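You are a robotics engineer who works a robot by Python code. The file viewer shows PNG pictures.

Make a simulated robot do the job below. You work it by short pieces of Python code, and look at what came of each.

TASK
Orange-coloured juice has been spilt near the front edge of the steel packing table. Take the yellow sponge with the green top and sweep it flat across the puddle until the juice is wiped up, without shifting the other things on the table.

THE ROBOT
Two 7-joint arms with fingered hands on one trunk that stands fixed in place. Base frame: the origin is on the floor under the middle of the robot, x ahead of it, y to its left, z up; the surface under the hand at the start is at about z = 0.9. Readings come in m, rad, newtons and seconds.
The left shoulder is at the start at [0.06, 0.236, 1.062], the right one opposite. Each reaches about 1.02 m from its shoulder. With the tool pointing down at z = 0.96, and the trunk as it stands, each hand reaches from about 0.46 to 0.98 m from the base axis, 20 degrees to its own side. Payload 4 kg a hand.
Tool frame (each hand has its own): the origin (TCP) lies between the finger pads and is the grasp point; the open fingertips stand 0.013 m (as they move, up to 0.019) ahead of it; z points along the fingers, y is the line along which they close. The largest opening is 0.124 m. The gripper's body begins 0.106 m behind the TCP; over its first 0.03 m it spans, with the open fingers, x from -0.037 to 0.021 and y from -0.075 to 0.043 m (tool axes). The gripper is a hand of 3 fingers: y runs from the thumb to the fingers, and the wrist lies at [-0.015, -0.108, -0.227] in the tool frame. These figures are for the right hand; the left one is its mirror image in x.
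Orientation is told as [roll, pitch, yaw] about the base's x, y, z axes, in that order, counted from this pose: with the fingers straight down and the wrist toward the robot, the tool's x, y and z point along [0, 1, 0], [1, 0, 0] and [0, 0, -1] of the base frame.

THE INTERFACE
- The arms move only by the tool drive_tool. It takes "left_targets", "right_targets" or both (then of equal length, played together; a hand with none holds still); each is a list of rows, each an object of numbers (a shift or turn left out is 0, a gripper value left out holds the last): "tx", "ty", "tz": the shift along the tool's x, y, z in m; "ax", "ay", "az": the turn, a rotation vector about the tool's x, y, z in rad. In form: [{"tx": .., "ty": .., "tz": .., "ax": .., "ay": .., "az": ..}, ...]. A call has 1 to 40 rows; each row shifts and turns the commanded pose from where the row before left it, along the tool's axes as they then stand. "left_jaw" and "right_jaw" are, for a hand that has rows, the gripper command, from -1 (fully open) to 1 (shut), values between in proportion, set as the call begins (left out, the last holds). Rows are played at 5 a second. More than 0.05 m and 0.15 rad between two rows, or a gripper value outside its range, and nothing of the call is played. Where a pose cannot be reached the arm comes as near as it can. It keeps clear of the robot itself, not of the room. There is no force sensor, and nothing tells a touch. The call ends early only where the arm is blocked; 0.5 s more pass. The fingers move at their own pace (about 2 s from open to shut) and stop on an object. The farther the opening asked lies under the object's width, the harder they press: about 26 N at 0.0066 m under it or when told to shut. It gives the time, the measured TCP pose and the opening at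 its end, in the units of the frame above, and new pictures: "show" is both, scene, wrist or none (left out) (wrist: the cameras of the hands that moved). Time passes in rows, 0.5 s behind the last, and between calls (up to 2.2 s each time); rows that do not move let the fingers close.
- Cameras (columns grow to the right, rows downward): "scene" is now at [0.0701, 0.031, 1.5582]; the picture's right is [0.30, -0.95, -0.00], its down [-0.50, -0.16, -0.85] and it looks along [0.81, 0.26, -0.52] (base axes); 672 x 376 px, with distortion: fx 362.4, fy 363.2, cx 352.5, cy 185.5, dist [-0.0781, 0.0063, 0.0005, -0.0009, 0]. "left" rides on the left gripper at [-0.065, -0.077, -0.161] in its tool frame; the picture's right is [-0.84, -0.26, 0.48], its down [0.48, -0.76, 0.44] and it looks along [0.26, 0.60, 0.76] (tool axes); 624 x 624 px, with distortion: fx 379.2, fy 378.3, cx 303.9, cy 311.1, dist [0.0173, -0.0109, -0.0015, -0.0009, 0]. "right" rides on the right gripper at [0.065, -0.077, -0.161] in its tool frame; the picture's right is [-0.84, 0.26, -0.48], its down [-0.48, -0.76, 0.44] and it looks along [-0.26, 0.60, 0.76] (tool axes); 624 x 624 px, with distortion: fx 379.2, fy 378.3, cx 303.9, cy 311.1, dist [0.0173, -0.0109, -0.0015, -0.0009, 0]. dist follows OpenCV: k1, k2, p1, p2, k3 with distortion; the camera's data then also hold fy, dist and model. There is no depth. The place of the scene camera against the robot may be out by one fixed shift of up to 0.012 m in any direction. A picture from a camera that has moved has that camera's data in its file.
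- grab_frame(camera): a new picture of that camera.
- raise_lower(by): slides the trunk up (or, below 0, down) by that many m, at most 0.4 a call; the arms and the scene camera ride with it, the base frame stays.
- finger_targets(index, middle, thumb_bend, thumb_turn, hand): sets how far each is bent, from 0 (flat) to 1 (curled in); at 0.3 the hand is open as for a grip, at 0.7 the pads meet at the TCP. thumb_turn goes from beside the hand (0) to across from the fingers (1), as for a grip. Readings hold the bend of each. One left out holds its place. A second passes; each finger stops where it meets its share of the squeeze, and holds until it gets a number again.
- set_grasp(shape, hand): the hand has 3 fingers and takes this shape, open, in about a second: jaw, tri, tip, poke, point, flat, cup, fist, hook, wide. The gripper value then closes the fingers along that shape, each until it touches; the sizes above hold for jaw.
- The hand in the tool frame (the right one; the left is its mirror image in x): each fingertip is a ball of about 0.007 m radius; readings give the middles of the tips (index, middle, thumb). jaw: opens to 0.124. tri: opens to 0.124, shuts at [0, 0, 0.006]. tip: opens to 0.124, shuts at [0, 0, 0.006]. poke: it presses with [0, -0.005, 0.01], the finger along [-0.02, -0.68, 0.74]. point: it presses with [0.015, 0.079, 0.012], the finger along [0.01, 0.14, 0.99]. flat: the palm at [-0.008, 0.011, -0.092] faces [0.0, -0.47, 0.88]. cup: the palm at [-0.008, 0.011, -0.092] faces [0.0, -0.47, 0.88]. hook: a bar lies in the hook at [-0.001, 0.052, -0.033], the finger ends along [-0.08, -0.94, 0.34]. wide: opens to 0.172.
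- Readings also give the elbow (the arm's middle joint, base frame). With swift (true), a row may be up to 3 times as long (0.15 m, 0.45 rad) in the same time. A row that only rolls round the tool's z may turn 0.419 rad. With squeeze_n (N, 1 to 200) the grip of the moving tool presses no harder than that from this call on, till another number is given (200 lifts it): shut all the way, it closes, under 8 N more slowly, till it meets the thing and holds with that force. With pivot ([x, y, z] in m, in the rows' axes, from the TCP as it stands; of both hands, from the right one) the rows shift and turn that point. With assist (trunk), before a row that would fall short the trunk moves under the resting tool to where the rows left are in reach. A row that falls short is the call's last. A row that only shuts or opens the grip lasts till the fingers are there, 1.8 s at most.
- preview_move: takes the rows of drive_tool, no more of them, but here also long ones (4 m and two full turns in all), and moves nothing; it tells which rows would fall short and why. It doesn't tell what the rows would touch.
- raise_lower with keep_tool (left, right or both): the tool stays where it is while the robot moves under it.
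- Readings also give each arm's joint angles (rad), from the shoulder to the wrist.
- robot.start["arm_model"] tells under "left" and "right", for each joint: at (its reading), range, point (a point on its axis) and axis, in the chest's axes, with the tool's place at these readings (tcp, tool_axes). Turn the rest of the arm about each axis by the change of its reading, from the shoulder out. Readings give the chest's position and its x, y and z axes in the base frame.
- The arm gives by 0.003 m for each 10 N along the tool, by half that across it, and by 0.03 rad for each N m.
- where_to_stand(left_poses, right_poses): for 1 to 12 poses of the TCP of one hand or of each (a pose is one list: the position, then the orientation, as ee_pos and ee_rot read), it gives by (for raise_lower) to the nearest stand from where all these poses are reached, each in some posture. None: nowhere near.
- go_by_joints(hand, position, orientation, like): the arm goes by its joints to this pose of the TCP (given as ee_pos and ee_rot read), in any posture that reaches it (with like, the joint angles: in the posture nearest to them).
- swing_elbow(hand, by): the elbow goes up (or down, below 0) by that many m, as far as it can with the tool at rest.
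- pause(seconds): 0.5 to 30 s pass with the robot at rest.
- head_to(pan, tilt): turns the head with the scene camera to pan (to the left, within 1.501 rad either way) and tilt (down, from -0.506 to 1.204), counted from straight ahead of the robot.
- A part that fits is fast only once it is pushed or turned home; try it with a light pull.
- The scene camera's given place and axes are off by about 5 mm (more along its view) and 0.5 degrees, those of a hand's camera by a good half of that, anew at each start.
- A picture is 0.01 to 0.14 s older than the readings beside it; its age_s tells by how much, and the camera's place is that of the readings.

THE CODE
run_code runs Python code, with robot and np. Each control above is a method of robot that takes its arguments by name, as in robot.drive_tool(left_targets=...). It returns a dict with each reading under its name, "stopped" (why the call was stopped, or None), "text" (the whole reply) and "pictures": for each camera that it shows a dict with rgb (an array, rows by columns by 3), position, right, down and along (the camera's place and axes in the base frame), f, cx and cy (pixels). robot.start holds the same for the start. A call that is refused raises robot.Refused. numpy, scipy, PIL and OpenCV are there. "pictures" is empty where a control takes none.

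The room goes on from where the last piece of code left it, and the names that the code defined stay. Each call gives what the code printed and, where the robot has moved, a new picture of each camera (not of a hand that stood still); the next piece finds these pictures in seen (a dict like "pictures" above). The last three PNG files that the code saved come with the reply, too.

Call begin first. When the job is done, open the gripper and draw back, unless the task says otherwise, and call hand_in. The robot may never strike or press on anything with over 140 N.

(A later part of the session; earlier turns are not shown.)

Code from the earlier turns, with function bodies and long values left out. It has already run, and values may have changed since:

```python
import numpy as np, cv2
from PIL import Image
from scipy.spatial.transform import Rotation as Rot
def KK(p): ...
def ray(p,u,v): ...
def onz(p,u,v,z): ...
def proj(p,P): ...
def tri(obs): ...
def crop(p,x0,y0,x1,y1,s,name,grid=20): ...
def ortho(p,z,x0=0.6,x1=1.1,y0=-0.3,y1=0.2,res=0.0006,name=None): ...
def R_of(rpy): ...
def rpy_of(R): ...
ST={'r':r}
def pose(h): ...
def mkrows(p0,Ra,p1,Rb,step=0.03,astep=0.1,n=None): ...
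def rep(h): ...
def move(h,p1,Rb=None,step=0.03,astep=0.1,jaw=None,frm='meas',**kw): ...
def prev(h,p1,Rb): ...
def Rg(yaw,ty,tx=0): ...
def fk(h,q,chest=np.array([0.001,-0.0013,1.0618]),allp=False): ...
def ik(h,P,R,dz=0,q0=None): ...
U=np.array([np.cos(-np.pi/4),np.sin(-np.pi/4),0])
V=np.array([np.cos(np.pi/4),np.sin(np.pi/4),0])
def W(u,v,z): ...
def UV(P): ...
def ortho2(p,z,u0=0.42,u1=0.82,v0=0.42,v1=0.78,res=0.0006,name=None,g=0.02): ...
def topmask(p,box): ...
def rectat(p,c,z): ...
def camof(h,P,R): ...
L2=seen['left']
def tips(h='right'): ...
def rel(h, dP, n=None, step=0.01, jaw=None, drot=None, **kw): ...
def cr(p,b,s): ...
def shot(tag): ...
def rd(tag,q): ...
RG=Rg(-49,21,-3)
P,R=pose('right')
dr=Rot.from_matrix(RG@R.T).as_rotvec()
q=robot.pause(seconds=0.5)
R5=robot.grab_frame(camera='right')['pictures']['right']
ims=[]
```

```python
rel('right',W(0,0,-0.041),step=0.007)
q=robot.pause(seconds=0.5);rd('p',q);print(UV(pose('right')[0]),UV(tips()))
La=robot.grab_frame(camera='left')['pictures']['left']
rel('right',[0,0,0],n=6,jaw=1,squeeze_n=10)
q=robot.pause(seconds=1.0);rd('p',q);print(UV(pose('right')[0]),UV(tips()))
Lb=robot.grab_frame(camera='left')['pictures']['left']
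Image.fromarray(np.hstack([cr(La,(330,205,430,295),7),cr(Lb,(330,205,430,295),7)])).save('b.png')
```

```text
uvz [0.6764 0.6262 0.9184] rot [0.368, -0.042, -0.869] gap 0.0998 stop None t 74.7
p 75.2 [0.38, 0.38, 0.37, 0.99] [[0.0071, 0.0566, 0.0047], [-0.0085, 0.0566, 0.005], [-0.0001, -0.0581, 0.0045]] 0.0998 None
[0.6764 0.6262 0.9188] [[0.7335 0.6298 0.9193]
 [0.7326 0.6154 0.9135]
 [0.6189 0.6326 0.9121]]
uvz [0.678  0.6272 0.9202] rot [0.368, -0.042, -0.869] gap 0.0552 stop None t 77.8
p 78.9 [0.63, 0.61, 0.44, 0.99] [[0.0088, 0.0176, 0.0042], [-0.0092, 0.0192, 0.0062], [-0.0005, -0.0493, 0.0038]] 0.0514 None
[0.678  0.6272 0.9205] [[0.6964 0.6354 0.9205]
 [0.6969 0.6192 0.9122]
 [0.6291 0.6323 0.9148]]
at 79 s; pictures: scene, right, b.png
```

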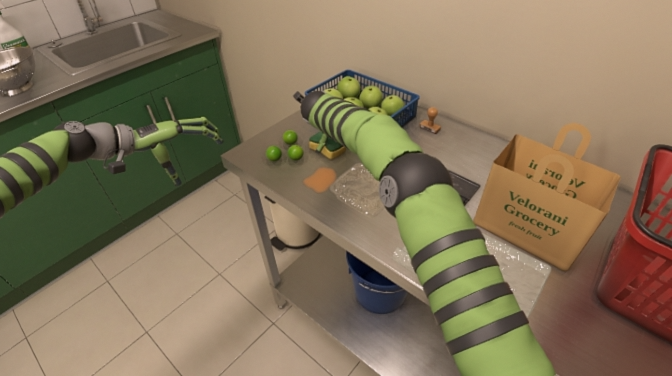

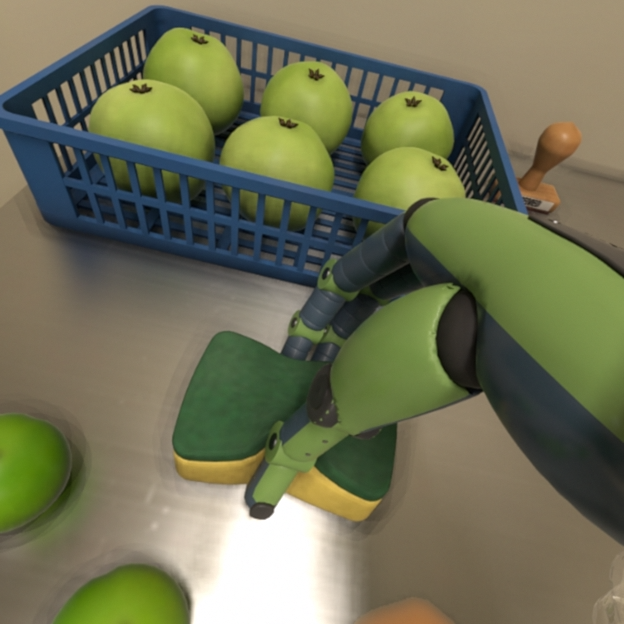

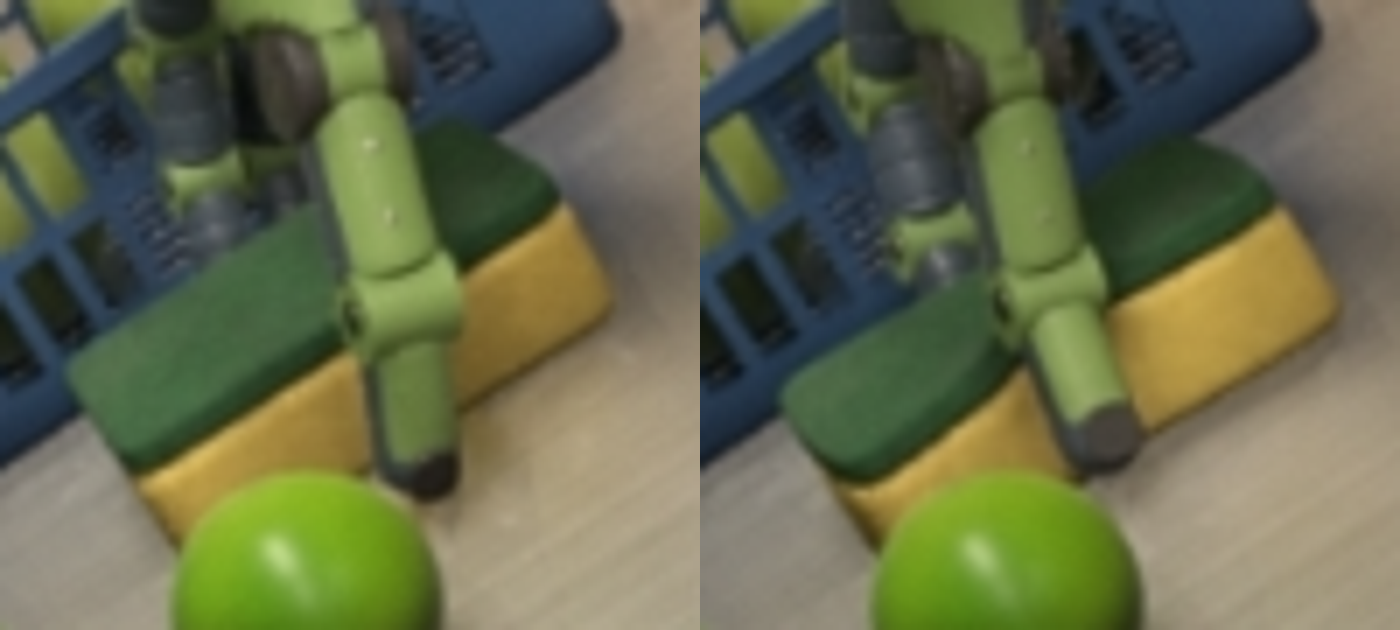

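```python
Pgrasp=pose('right')[0].copy()
rel('right',W(0,0,0.03),step=0.006)
q=robot.pause(seconds=1.0);rd('p',q);print(UV(pose('right')[0]),UV(tips()))
Lc=robot.grab_frame(camera='left')['pictures']['left'];Rc=robot.grab_frame(camera='right')['pictures']['right']
crop(Lc,310,180,440,300,7,'a.png',grid=10);crop(Rc,160,310,420,550,4,'b.png')
```

```text
uvz [0.6763 0.627  0.951 ] rot [0.367, -0.043, -0.868] gap 0.0364 stop None t 80.9
p 81.9 [0.69, 0.67, 0.49, 1.0] [[0.0074, 0.0086, 0.0048], [-0.0092, 0.0107, 0.006], [0.0002, -0.0395, 0.0075]] 0.0358 None
[0.6765 0.627  0.951 ] [[0.6858 0.6349 0.9495]
 [0.687  0.6197 0.9426]
 [0.6377 0.6331 0.9424]]
at 82 s; pictures: scene, right, a.png, b.png
```

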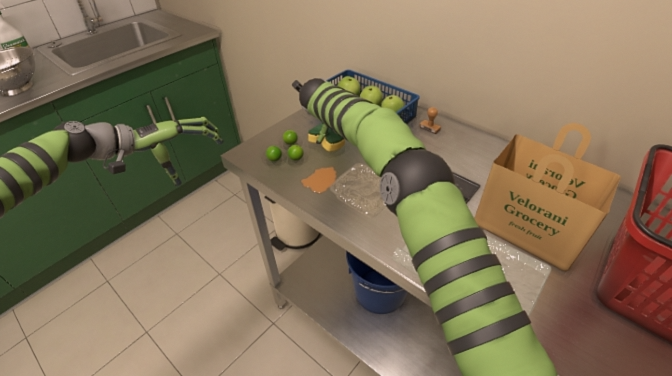

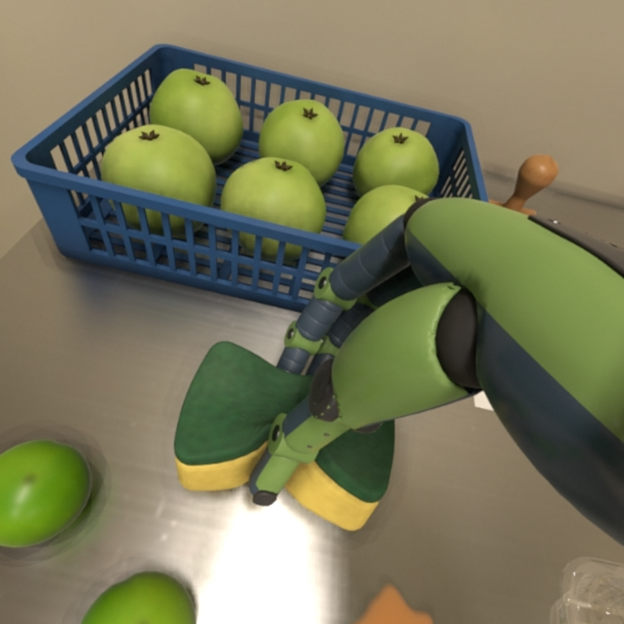

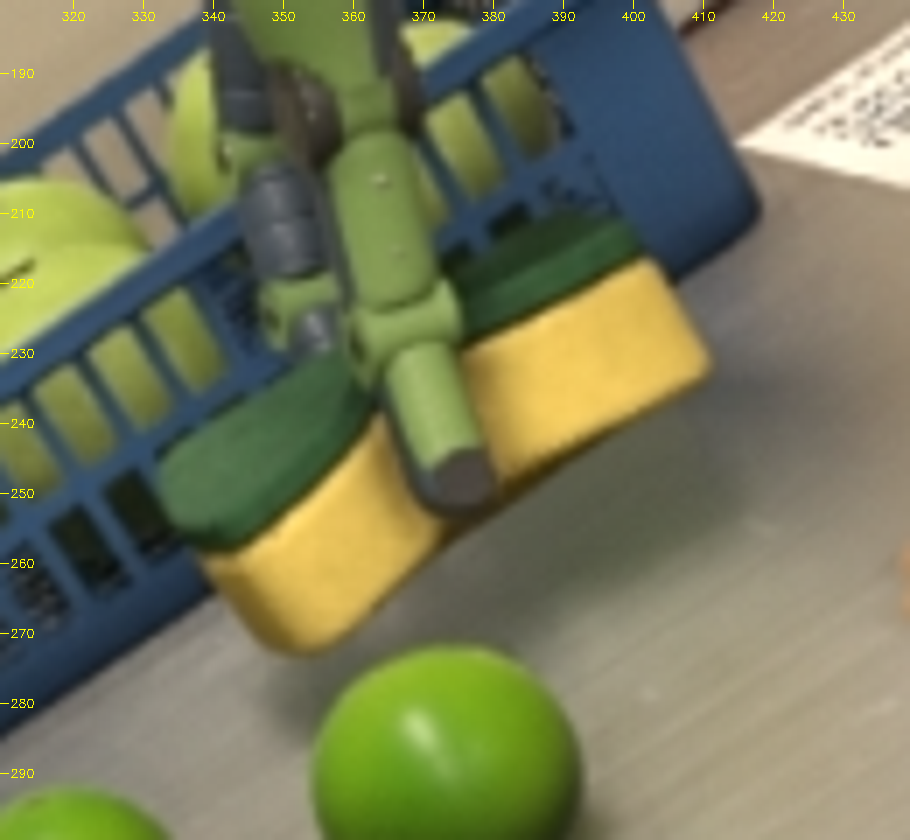

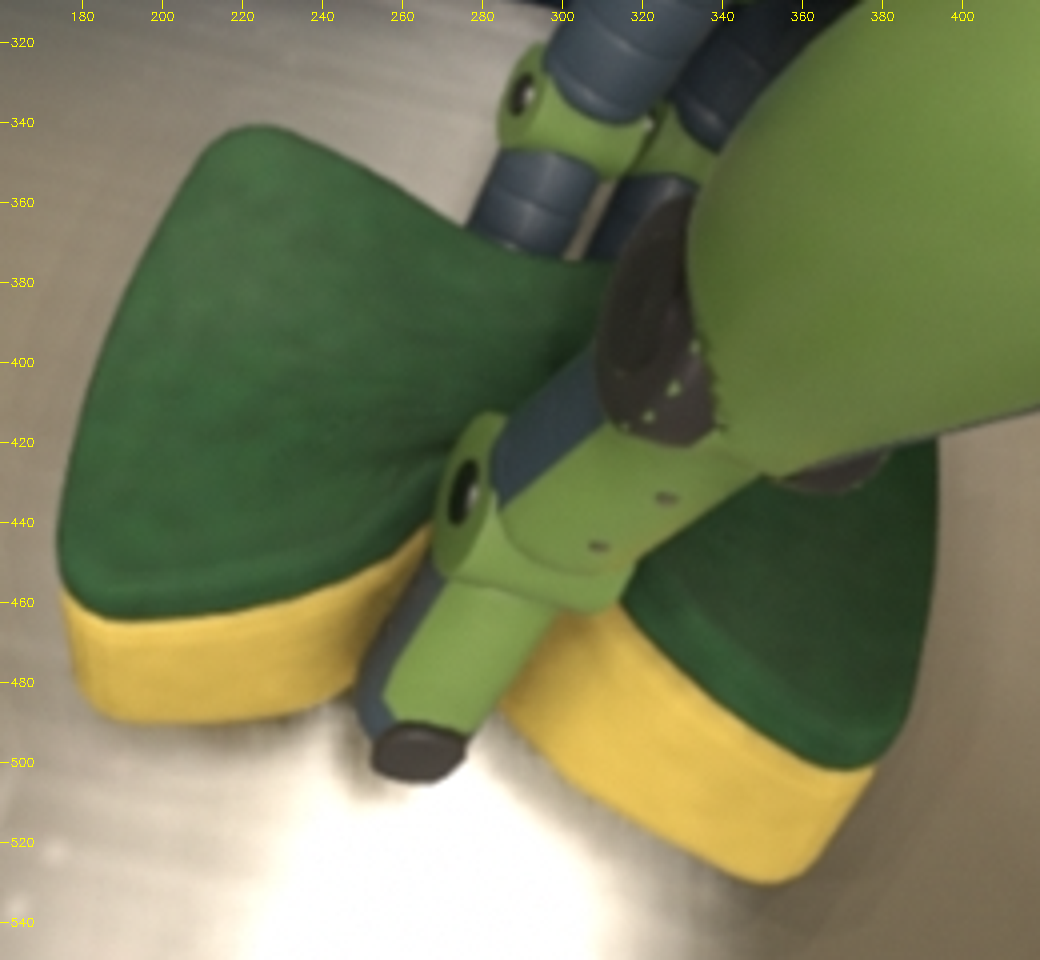

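```python
for nm,o in {'nearbotL':[(Rc,186,488),(Lc,351,273)],'nearbotR':[(Rc,356,529),(Lc,411,232)],'neartopL':[(Rc,184,463.5),(Lc,341,258.5)],'neartopR':[(Rc,372,502),(Lc,402,216.5)],'fartopL':[(Rc,218,343),(Lc,332.5,247)]}.items():
    X,e=tri(o);print(nm,UV(X),e)
Hc=robot.grab_frame(camera='scene')['pictures']['scene']
Image.fromarray(np.hstack([ortho2(L2,0.898,u0=0.44,u1=0.68,v0=0.46,v1=0.66,res=0.0004),ortho2(Lc,0.898,u0=0.44,u1=0.68,v0=0.46,v1=0.66,res=0.0004),ortho2(Hc,0.898,u0=0.44,u1=0.68,v0=0.46,v1=0.66,res=0.0004)])).save('a.png')
crop(Hc,280,110,380,205,9,'b.png')
```

```text
nearbotL [0.6335 0.6699 0.9318] [0.0038, 0.0038]
nearbotR [0.6312 0.5871 0.9337] [0.0022, 0.0022]
neartopL [0.6375 0.6704 0.954 ] [0.0038, 0.0038]
neartopR [0.638  0.5863 0.9546] [0.0025, 0.0025]
fartopL [0.6944 0.6716 0.9562] [0.0008, 0.0008]
at 82 s; pictures: a.png, b.png
```

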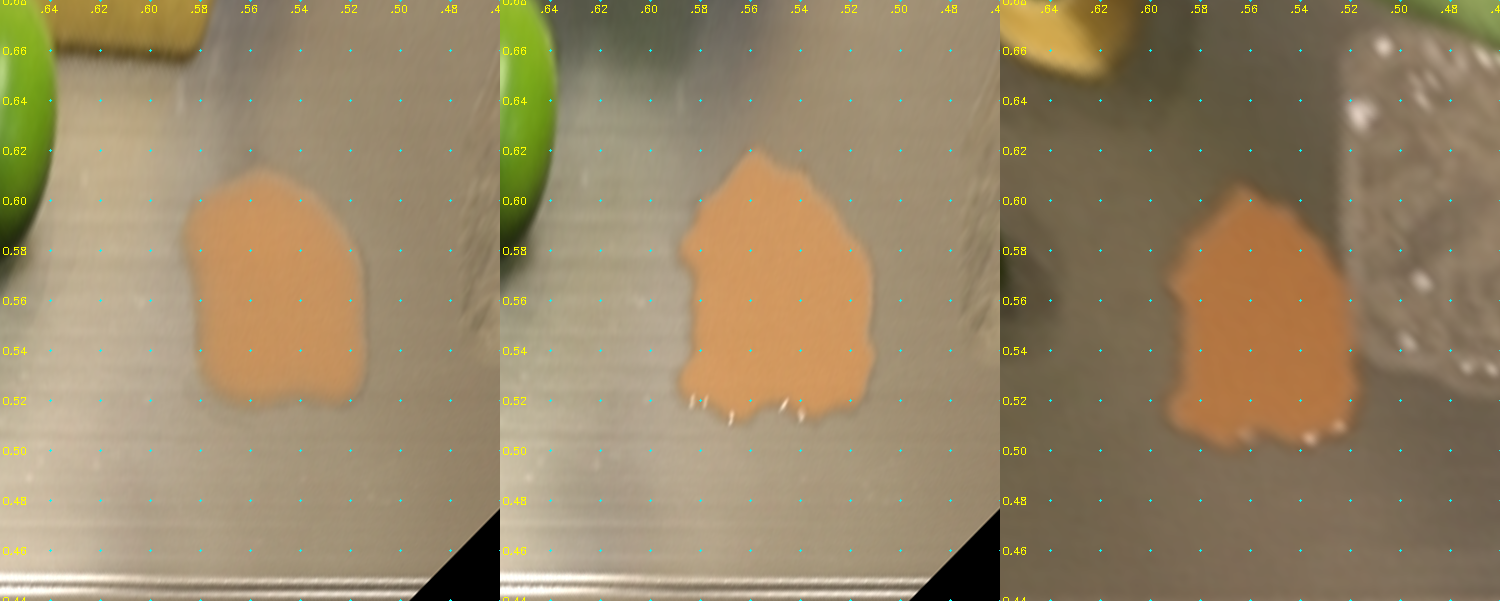

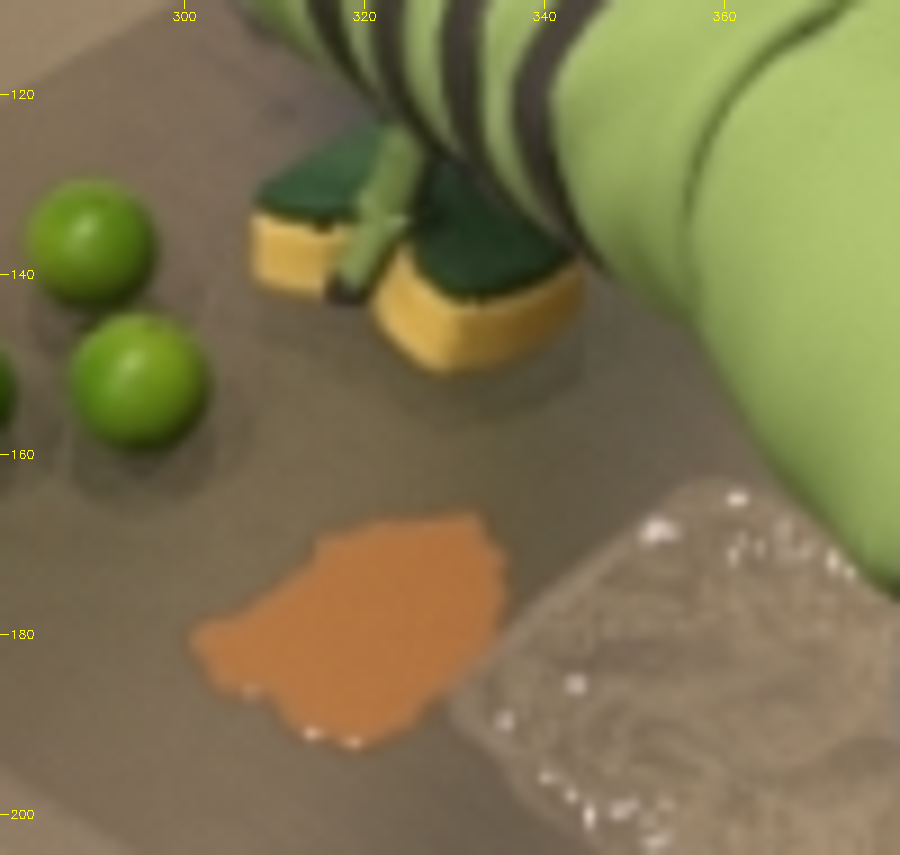

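```python
rel('right',W(-0.01,0,0.035),step=0.01)
P,R=pose('right')
rel('right',W(0.494,0.552,0.985)-P,step=0.015)
P,R=pose('right')
rel('right',W(0.494,0.552,0.935)-P,step=0.008)
q=robot.pause(seconds=0.5);rd('p',q);print(UV(pose('right')[0]),UV(tips()),q['right_elbow'],q['right_joint angles'])
Ld=robot.grab_frame(camera='left')['pictures']['left'];Rd=robot.grab_frame(camera='right')['pictures']['right']
crop(Ld,420,160,600,320,5,'a.png',grid=10)
ortho2(Rd,0.92,u0=0.40,u1=0.68,v0=0.44,v1=0.72,res=0.0004,name='b.png')
```

```text
uvz [0.6669 0.6264 0.9851] rot [0.367, -0.043, -0.868] gap 0.0358 stop None t 83.0
uvz [0.4925 0.552  0.9811] rot [0.367, -0.042, -0.872] gap 0.0358 stop None t 86.8
uvz [0.4953 0.5539 0.9366] rot [0.367, -0.042, -0.87] gap 0.0358 stop None t 88.4
p 88.9 [0.69, 0.67, 0.49, 1.0] [[0.0081, 0.0076, 0.004], [-0.0092, 0.0107, 0.006], [0.0002, -0.0395, 0.0075]] 0.0358 None
[0.4954 0.5535 0.9368] [[0.5038 0.5618 0.9363]
 [0.5059 0.5462 0.9284]
 [0.4566 0.5597 0.9282]] [0.3324, -0.1239, 1.3307] [-0.642, 0.904, -0.171, 1.506, -1.225, 0.824, 2.34]
at 89 s; pictures: scene, right, a.png, b.png
```

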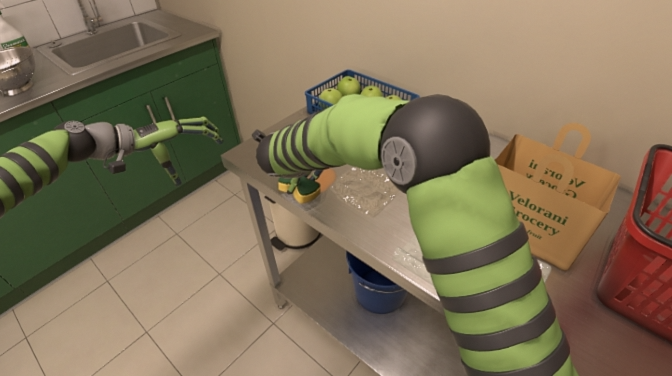

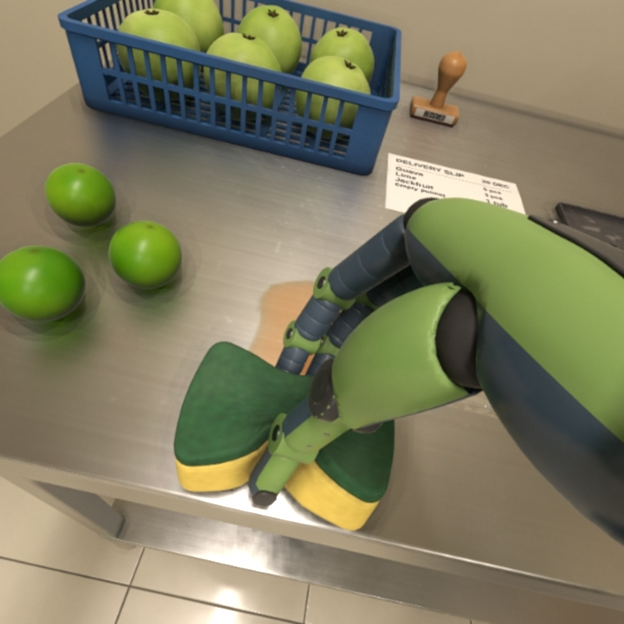

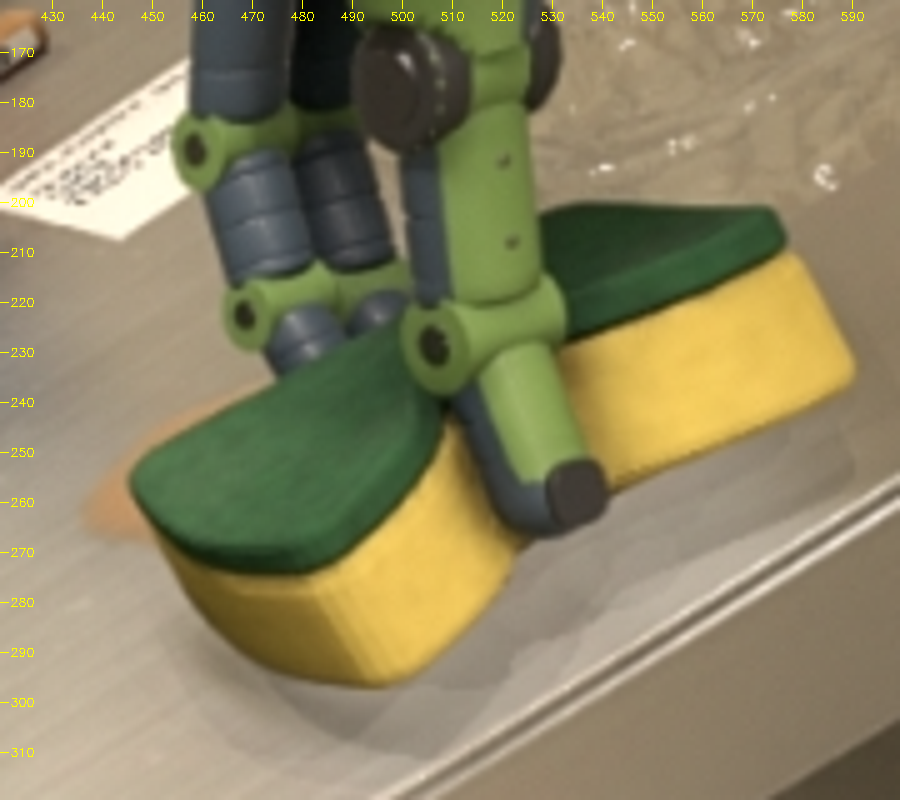

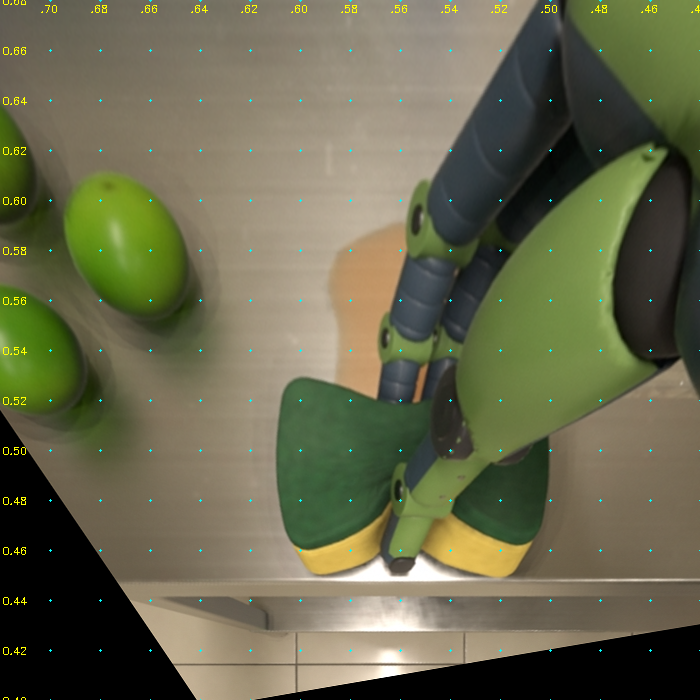

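```python
for nm,o in {'nearbotL':[(Rd,186,488),(Ld,496,296)],'nearbotR':[(Rd,356,529),(Ld,590,235)],'neartopL':[(Rd,184,463.5),(Ld,480,274.5)],'neartopR':[(Rd,372,502),(Ld,577,209.5)],'fartopL':[(Rd,218,343),(Ld,446.5,254.5)],'neargreenL':[(Rd,183,452),(Ld,477,266.5)]}.items():
    X,e=tri(o);print(nm,UV(X),e)
ims=[];ims2=[]
def side(box=(420,170,610,330),s=4):
    q=robot.pause(seconds=0.5);ST['r']=q;print('   ',UV(pose('right')[0]),q['right_ee_rot'],q['right_finger_gap'],UV(tips()).tolist())
    a=robot.grab_frame(camera='left')['pictures']['left'];b=robot.grab_frame(camera='right')['pictures']['right']
    ims.append(cr(a,box,s));ims2.append(cr(b,(160,320,420,550),2));return a,b
for dz in(-0.010,-0.005):
    rel('right',W(0,0,dz),step=0.003);Le,Re=side()
Image.fromarray(np.hstack(ims)).save('a.png');Image.fromarray(np.hstack(ims2)).save('b.png')
```

```text
nearbotL [0.452  0.5943 0.9153] [0.0001, 0.0001]
nearbotR [0.4491 0.5142 0.9191] [0.0027, 0.0027]
neartopL [0.4567 0.5957 0.9375] [0.0008, 0.0008]
neartopR [0.4554 0.5137 0.9412] [0.0032, 0.0032]
fartopL [0.5115 0.5974 0.9431] [0.0016, 0.0016]
neargreenL [0.4584 0.5955 0.9449] [0.0001, 0.0001]
uvz [0.4971 0.5523 0.9267] rot [0.37, -0.044, -0.87] gap 0.0358 stop None t 90.0
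    [0.497  0.5522 0.9265] [0.367, -0.041, -0.87] 0.0358 [[0.5054, 0.5605, 0.926], [0.5075, 0.5448, 0.918], [0.4582, 0.5584, 0.918]]
uvz [0.4965 0.5535 0.9224] rot [0.369, -0.041, -0.87] gap 0.0358 stop None t 91.2
    [0.4964 0.5534 0.922 ] [0.369, -0.042, -0.872] 0.035 [[0.5048, 0.5617, 0.9215], [0.5088, 0.5465, 0.9139], [0.4578, 0.5581, 0.9133]]
at 92 s; pictures: scene, right, a.png, b.png
```

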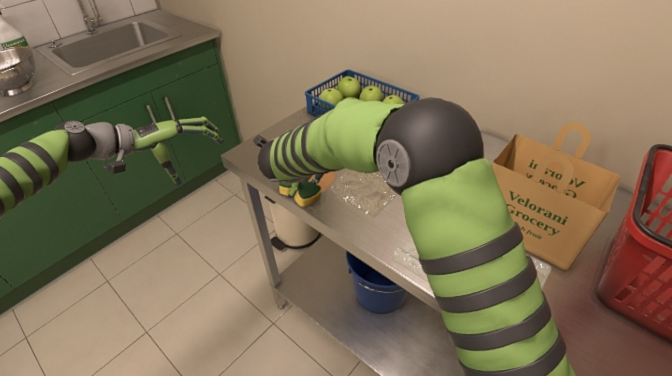

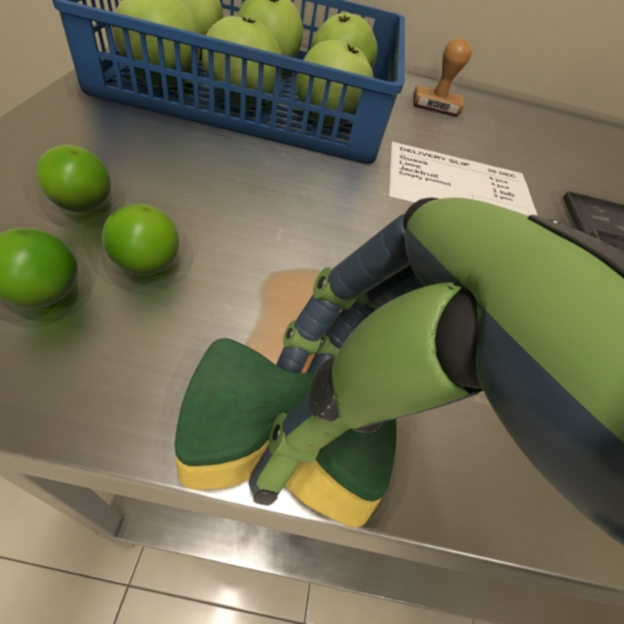

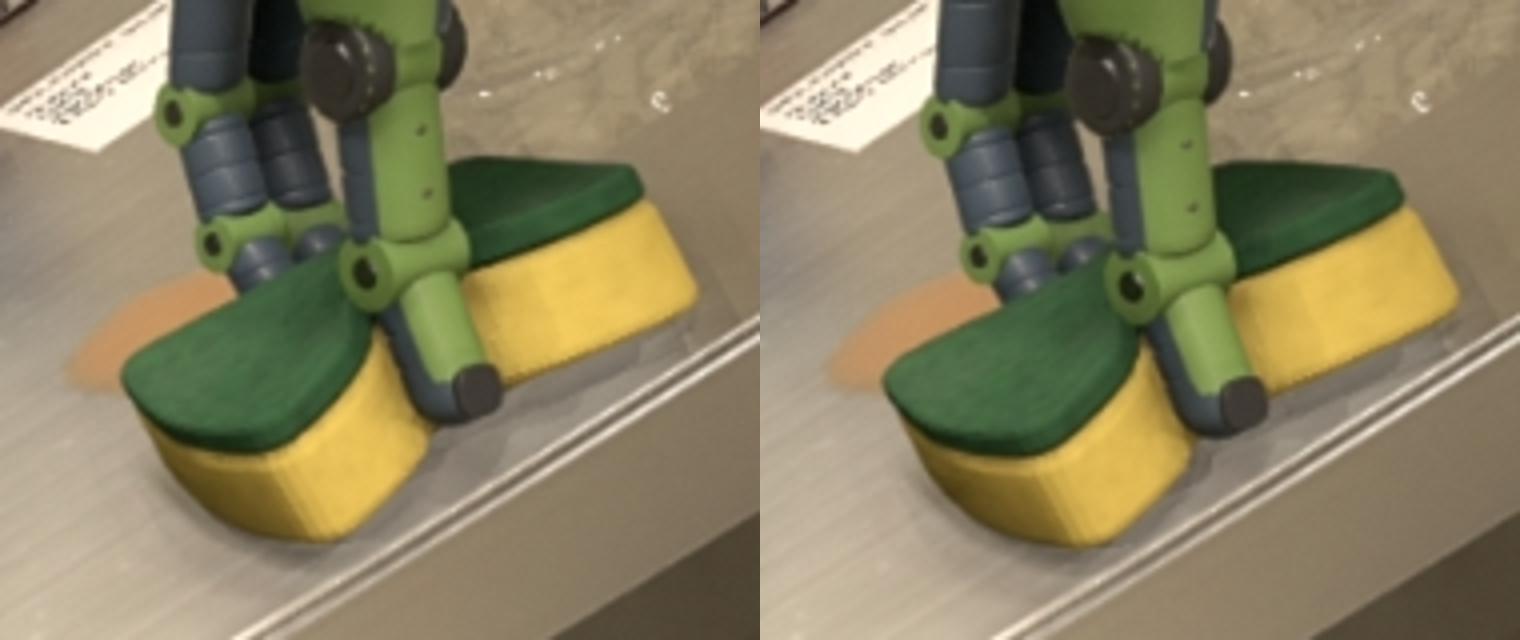

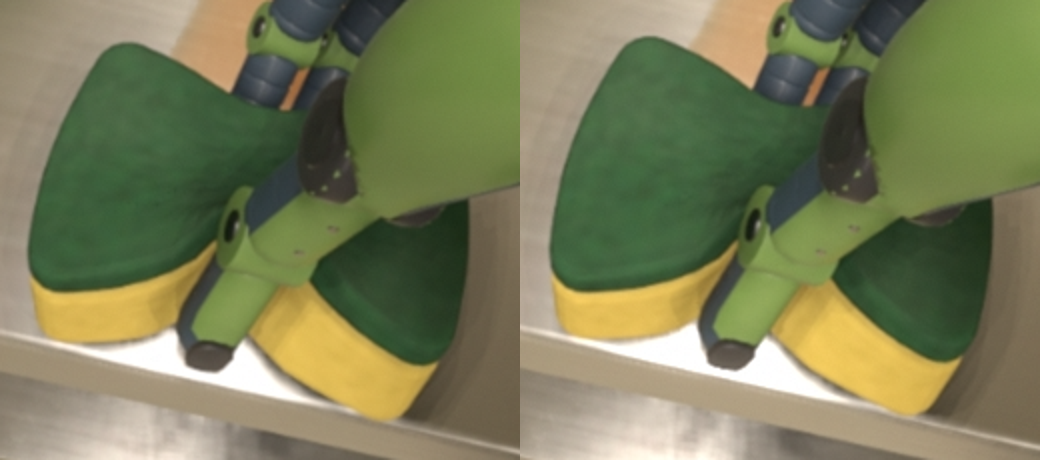

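```python
ims=[];ims2=[]
print(Rot.from_rotvec(-V*0.07).apply(-U))
rel('right',W(0.001,0,-0.002),drot=-V*0.06,n=4);Le,Re=side()
rel('right',W(0,0,-0.001),n=5,jaw=1,squeeze_n=6);Lf,Rf=side()
Image.fromarray(np.hstack(ims)).save('a.png');Image.fromarray(np.hstack(ims2)).save('b.png')
```

```text
[-0.70537508  0.70537508 -0.06994285]
uvz [0.4948 0.5525 0.9202] rot [0.375, -0.099, -0.868] gap 0.035 stop None t 92.8
    [0.4948 0.5525 0.92  ] [0.375, -0.099, -0.868] 0.035 [[0.5031, 0.5608, 0.92], [0.5076, 0.5457, 0.9126], [0.4562, 0.5581, 0.9097]]
uvz [0.4958 0.5542 0.9203] rot [0.375, -0.1, -0.868] gap 0.0348 stop None t 94.4
    [0.4958 0.5542 0.9201] [0.375, -0.1, -0.868] 0.0354 [[0.5065, 0.5626, 0.9189], [0.5087, 0.5474, 0.9127], [0.4556, 0.5601, 0.9107]]
at 95 s; pictures: scene, right, a.png, b.png
```

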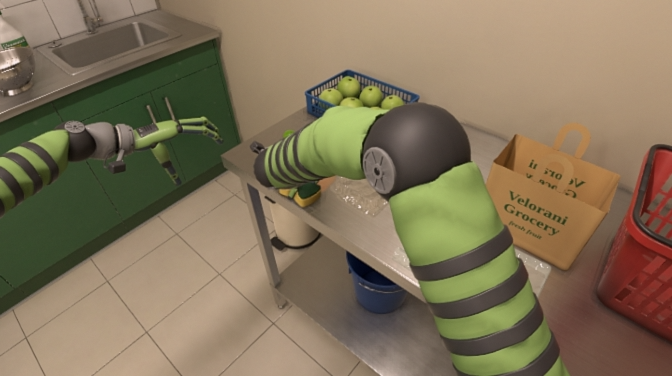

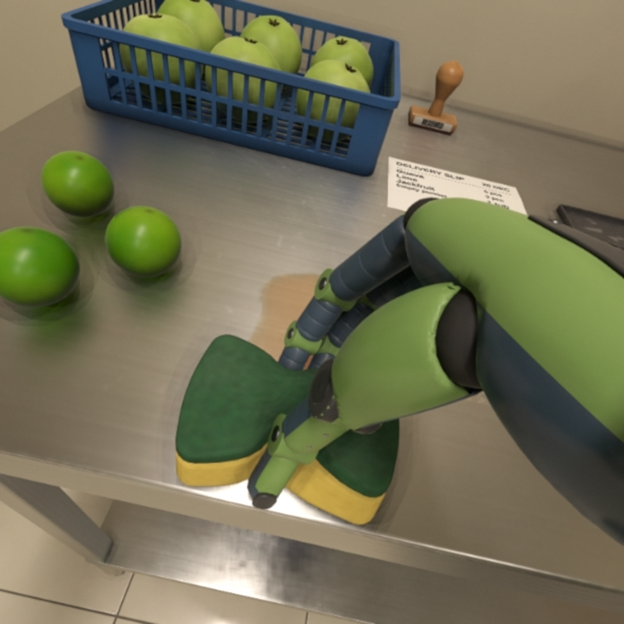

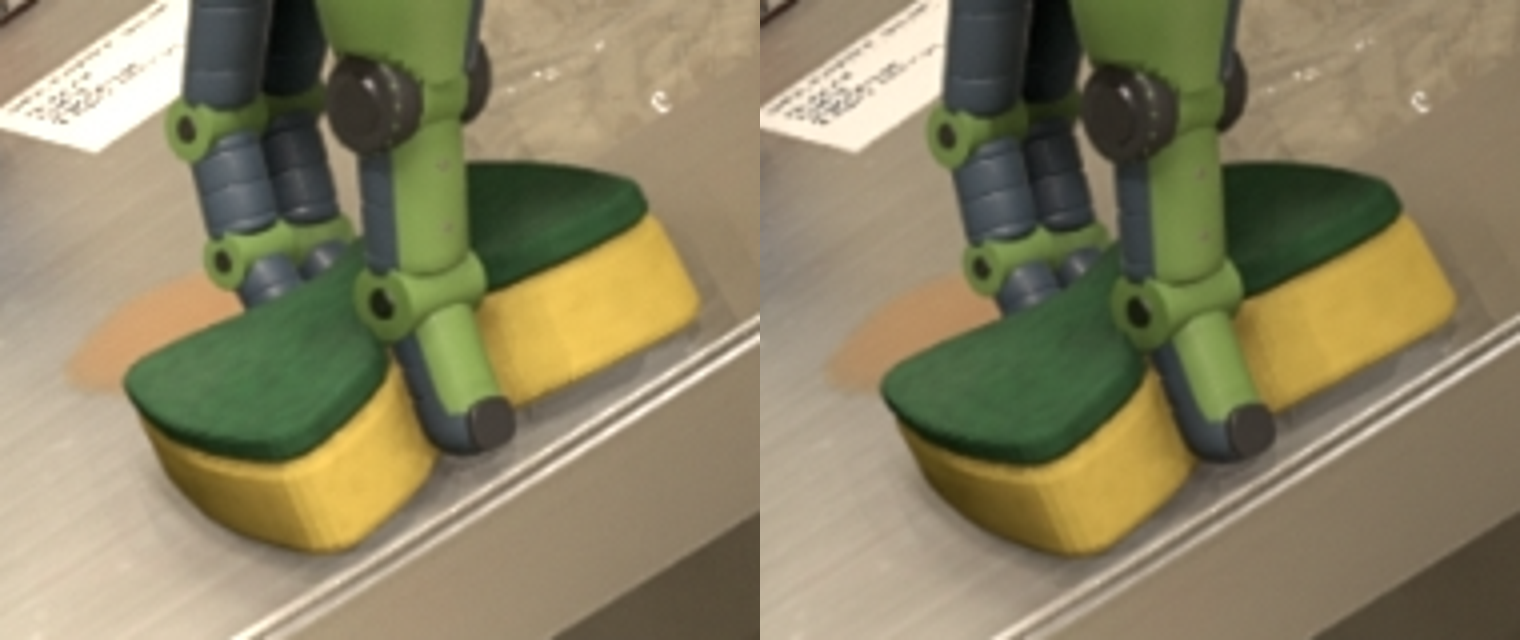

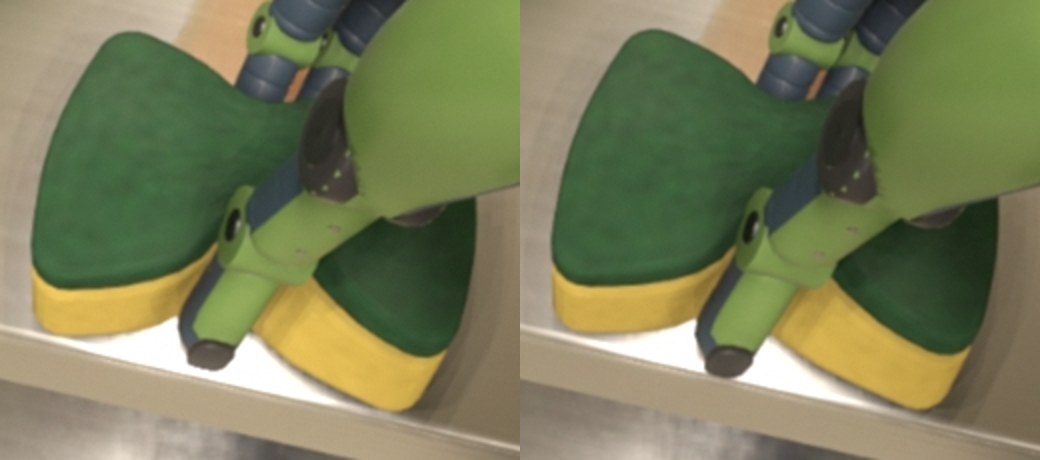

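```python
ims=[];ims2=[]
rel('right',W(0.04,-0.001,0),step=0.004);Lg,Rg_=side((380,150,600,330),4)
rel('right',W(0.04,0,0),step=0.004);Lh,Rh=side((380,150,600,330),4)
Image.fromarray(np.hstack(ims)).save('a.png');Image.fromarray(np.hstack(ims2)).save('b.png')
```

```text
uvz [0.5346 0.5515 0.9198] rot [0.375, -0.099, -0.868] gap 0.0356 stop None t 97.6
    [0.5348 0.5515 0.9198] [0.375, -0.099, -0.868] 0.0356 [[0.5448, 0.56, 0.9187], [0.546, 0.5445, 0.9116], [0.4946, 0.5573, 0.9104]]
uvz [0.5752 0.5535 0.9207] rot [0.375, -0.099, -0.868] gap 0.0356 stop None t 100.6
    [0.5752 0.5535 0.9207] [0.375, -0.099, -0.868] 0.0356 [[0.5852, 0.562, 0.9196], [0.5864, 0.5466, 0.9125], [0.5349, 0.5594, 0.9113]]
at 101 s; pictures: scene, right, a.png, b.png
```

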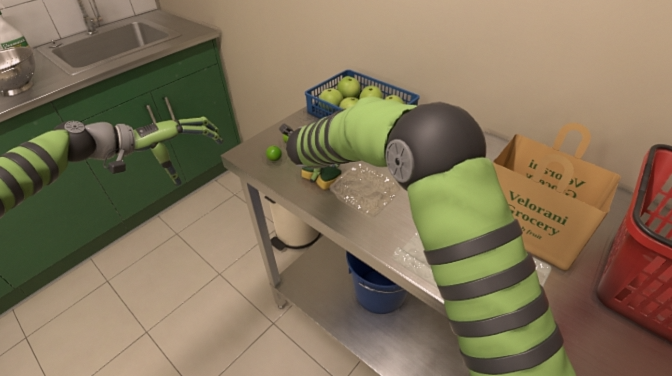

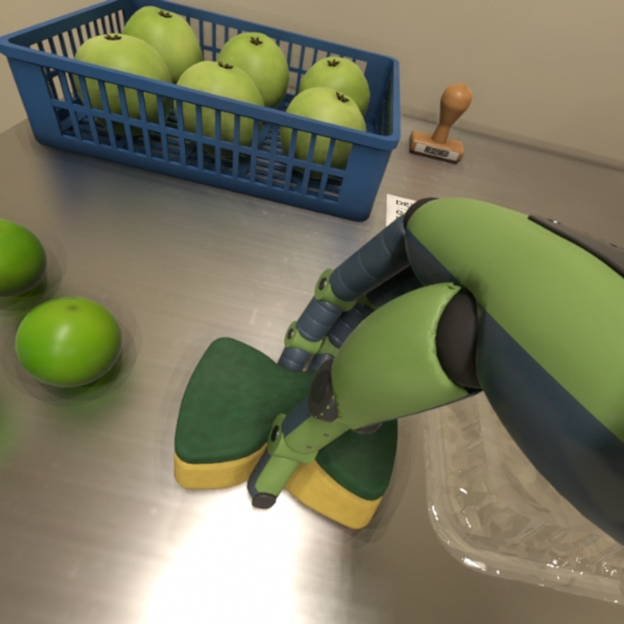

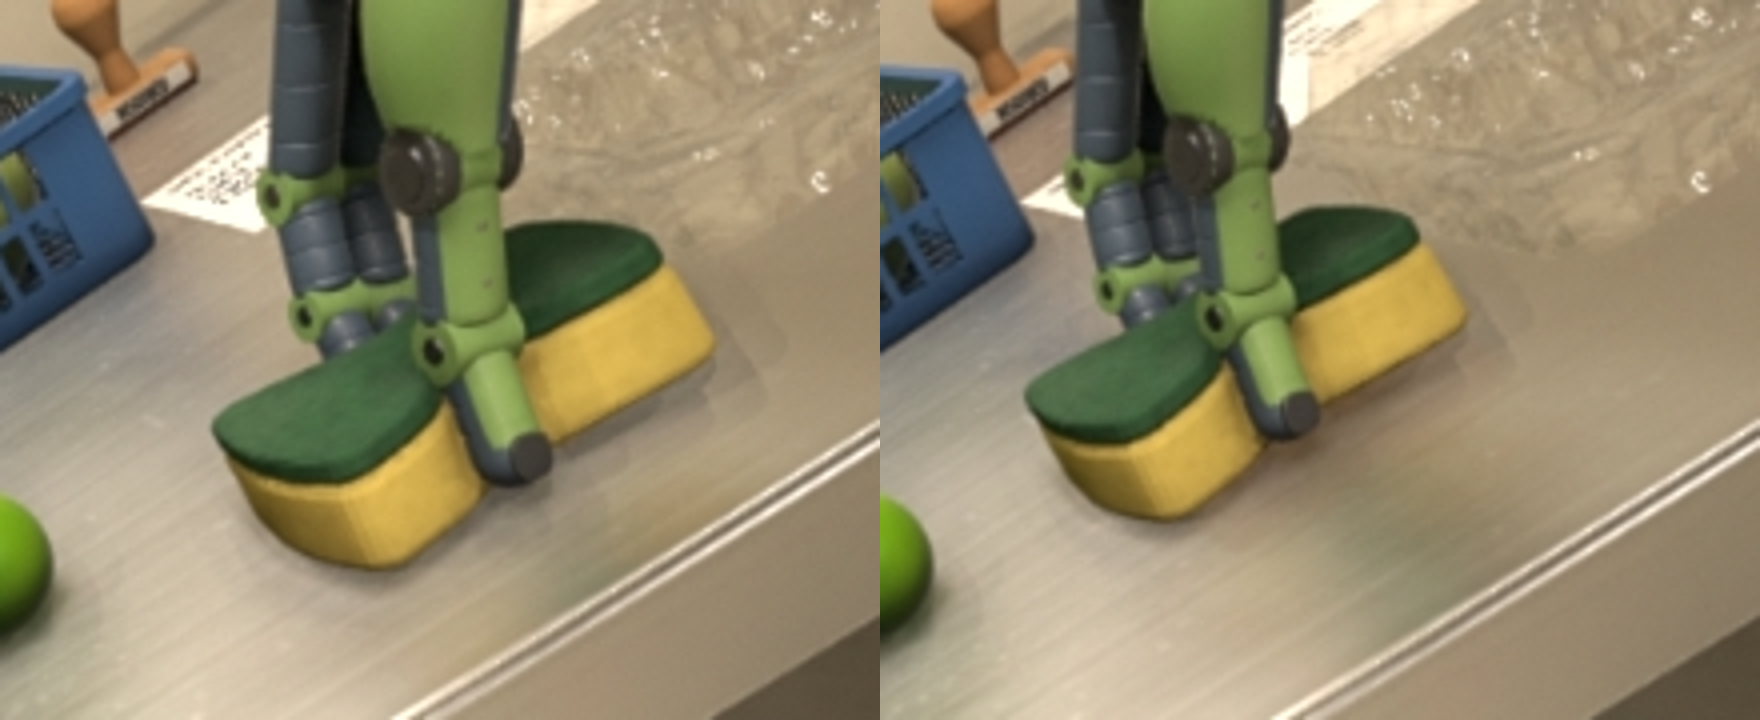

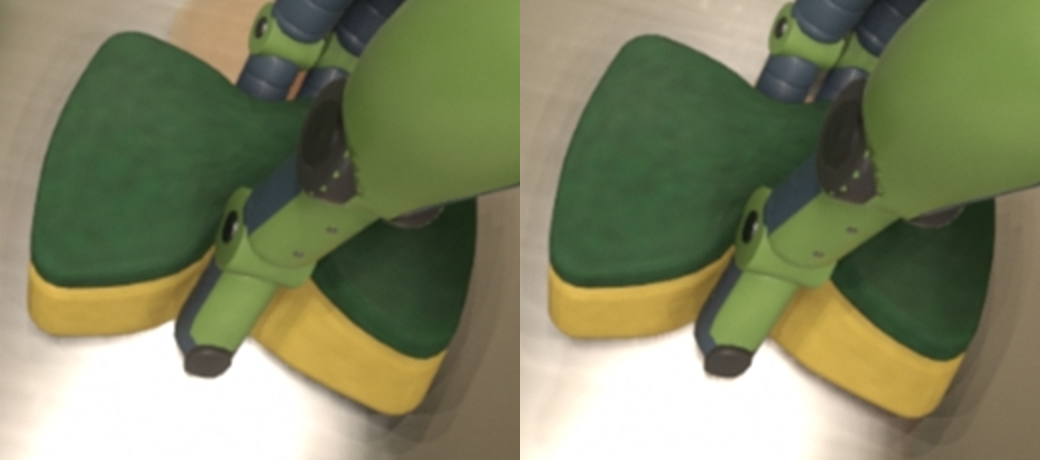

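```python
ims=[];ims2=[]
rel('right',W(0.004,-0.001,-0.0015),n=2)
rel('right',W(0.096,0,0),step=0.004);Li,Ri=side((360,150,580,330),5)
Image.fromarray(np.hstack(ims)).save('a.png')
Hi=robot.grab_frame(camera='scene')['pictures']['scene']
Image.fromarray(np.hstack([ortho2(p,0.898,u0=0.44,u1=0.68,v0=0.46,v1=0.66,res=0.0004) for p in(Li,Ri,Hi)])).save('b.png')
```

```text
uvz [0.5789 0.5525 0.9198] rot [0.377, -0.098, -0.868] gap 0.0356 stop None t 101.8
uvz [0.6761 0.5527 0.9202] rot [0.375, -0.1, -0.869] gap 0.0356 stop None t 106.9
    [0.6761 0.5527 0.9202] [0.375, -0.1, -0.869] 0.0356 [[0.6861, 0.5612, 0.9191], [0.6873, 0.5458, 0.912], [0.6359, 0.5587, 0.9108]]
at 107 s; pictures: scene, right, a.png, b.png
```

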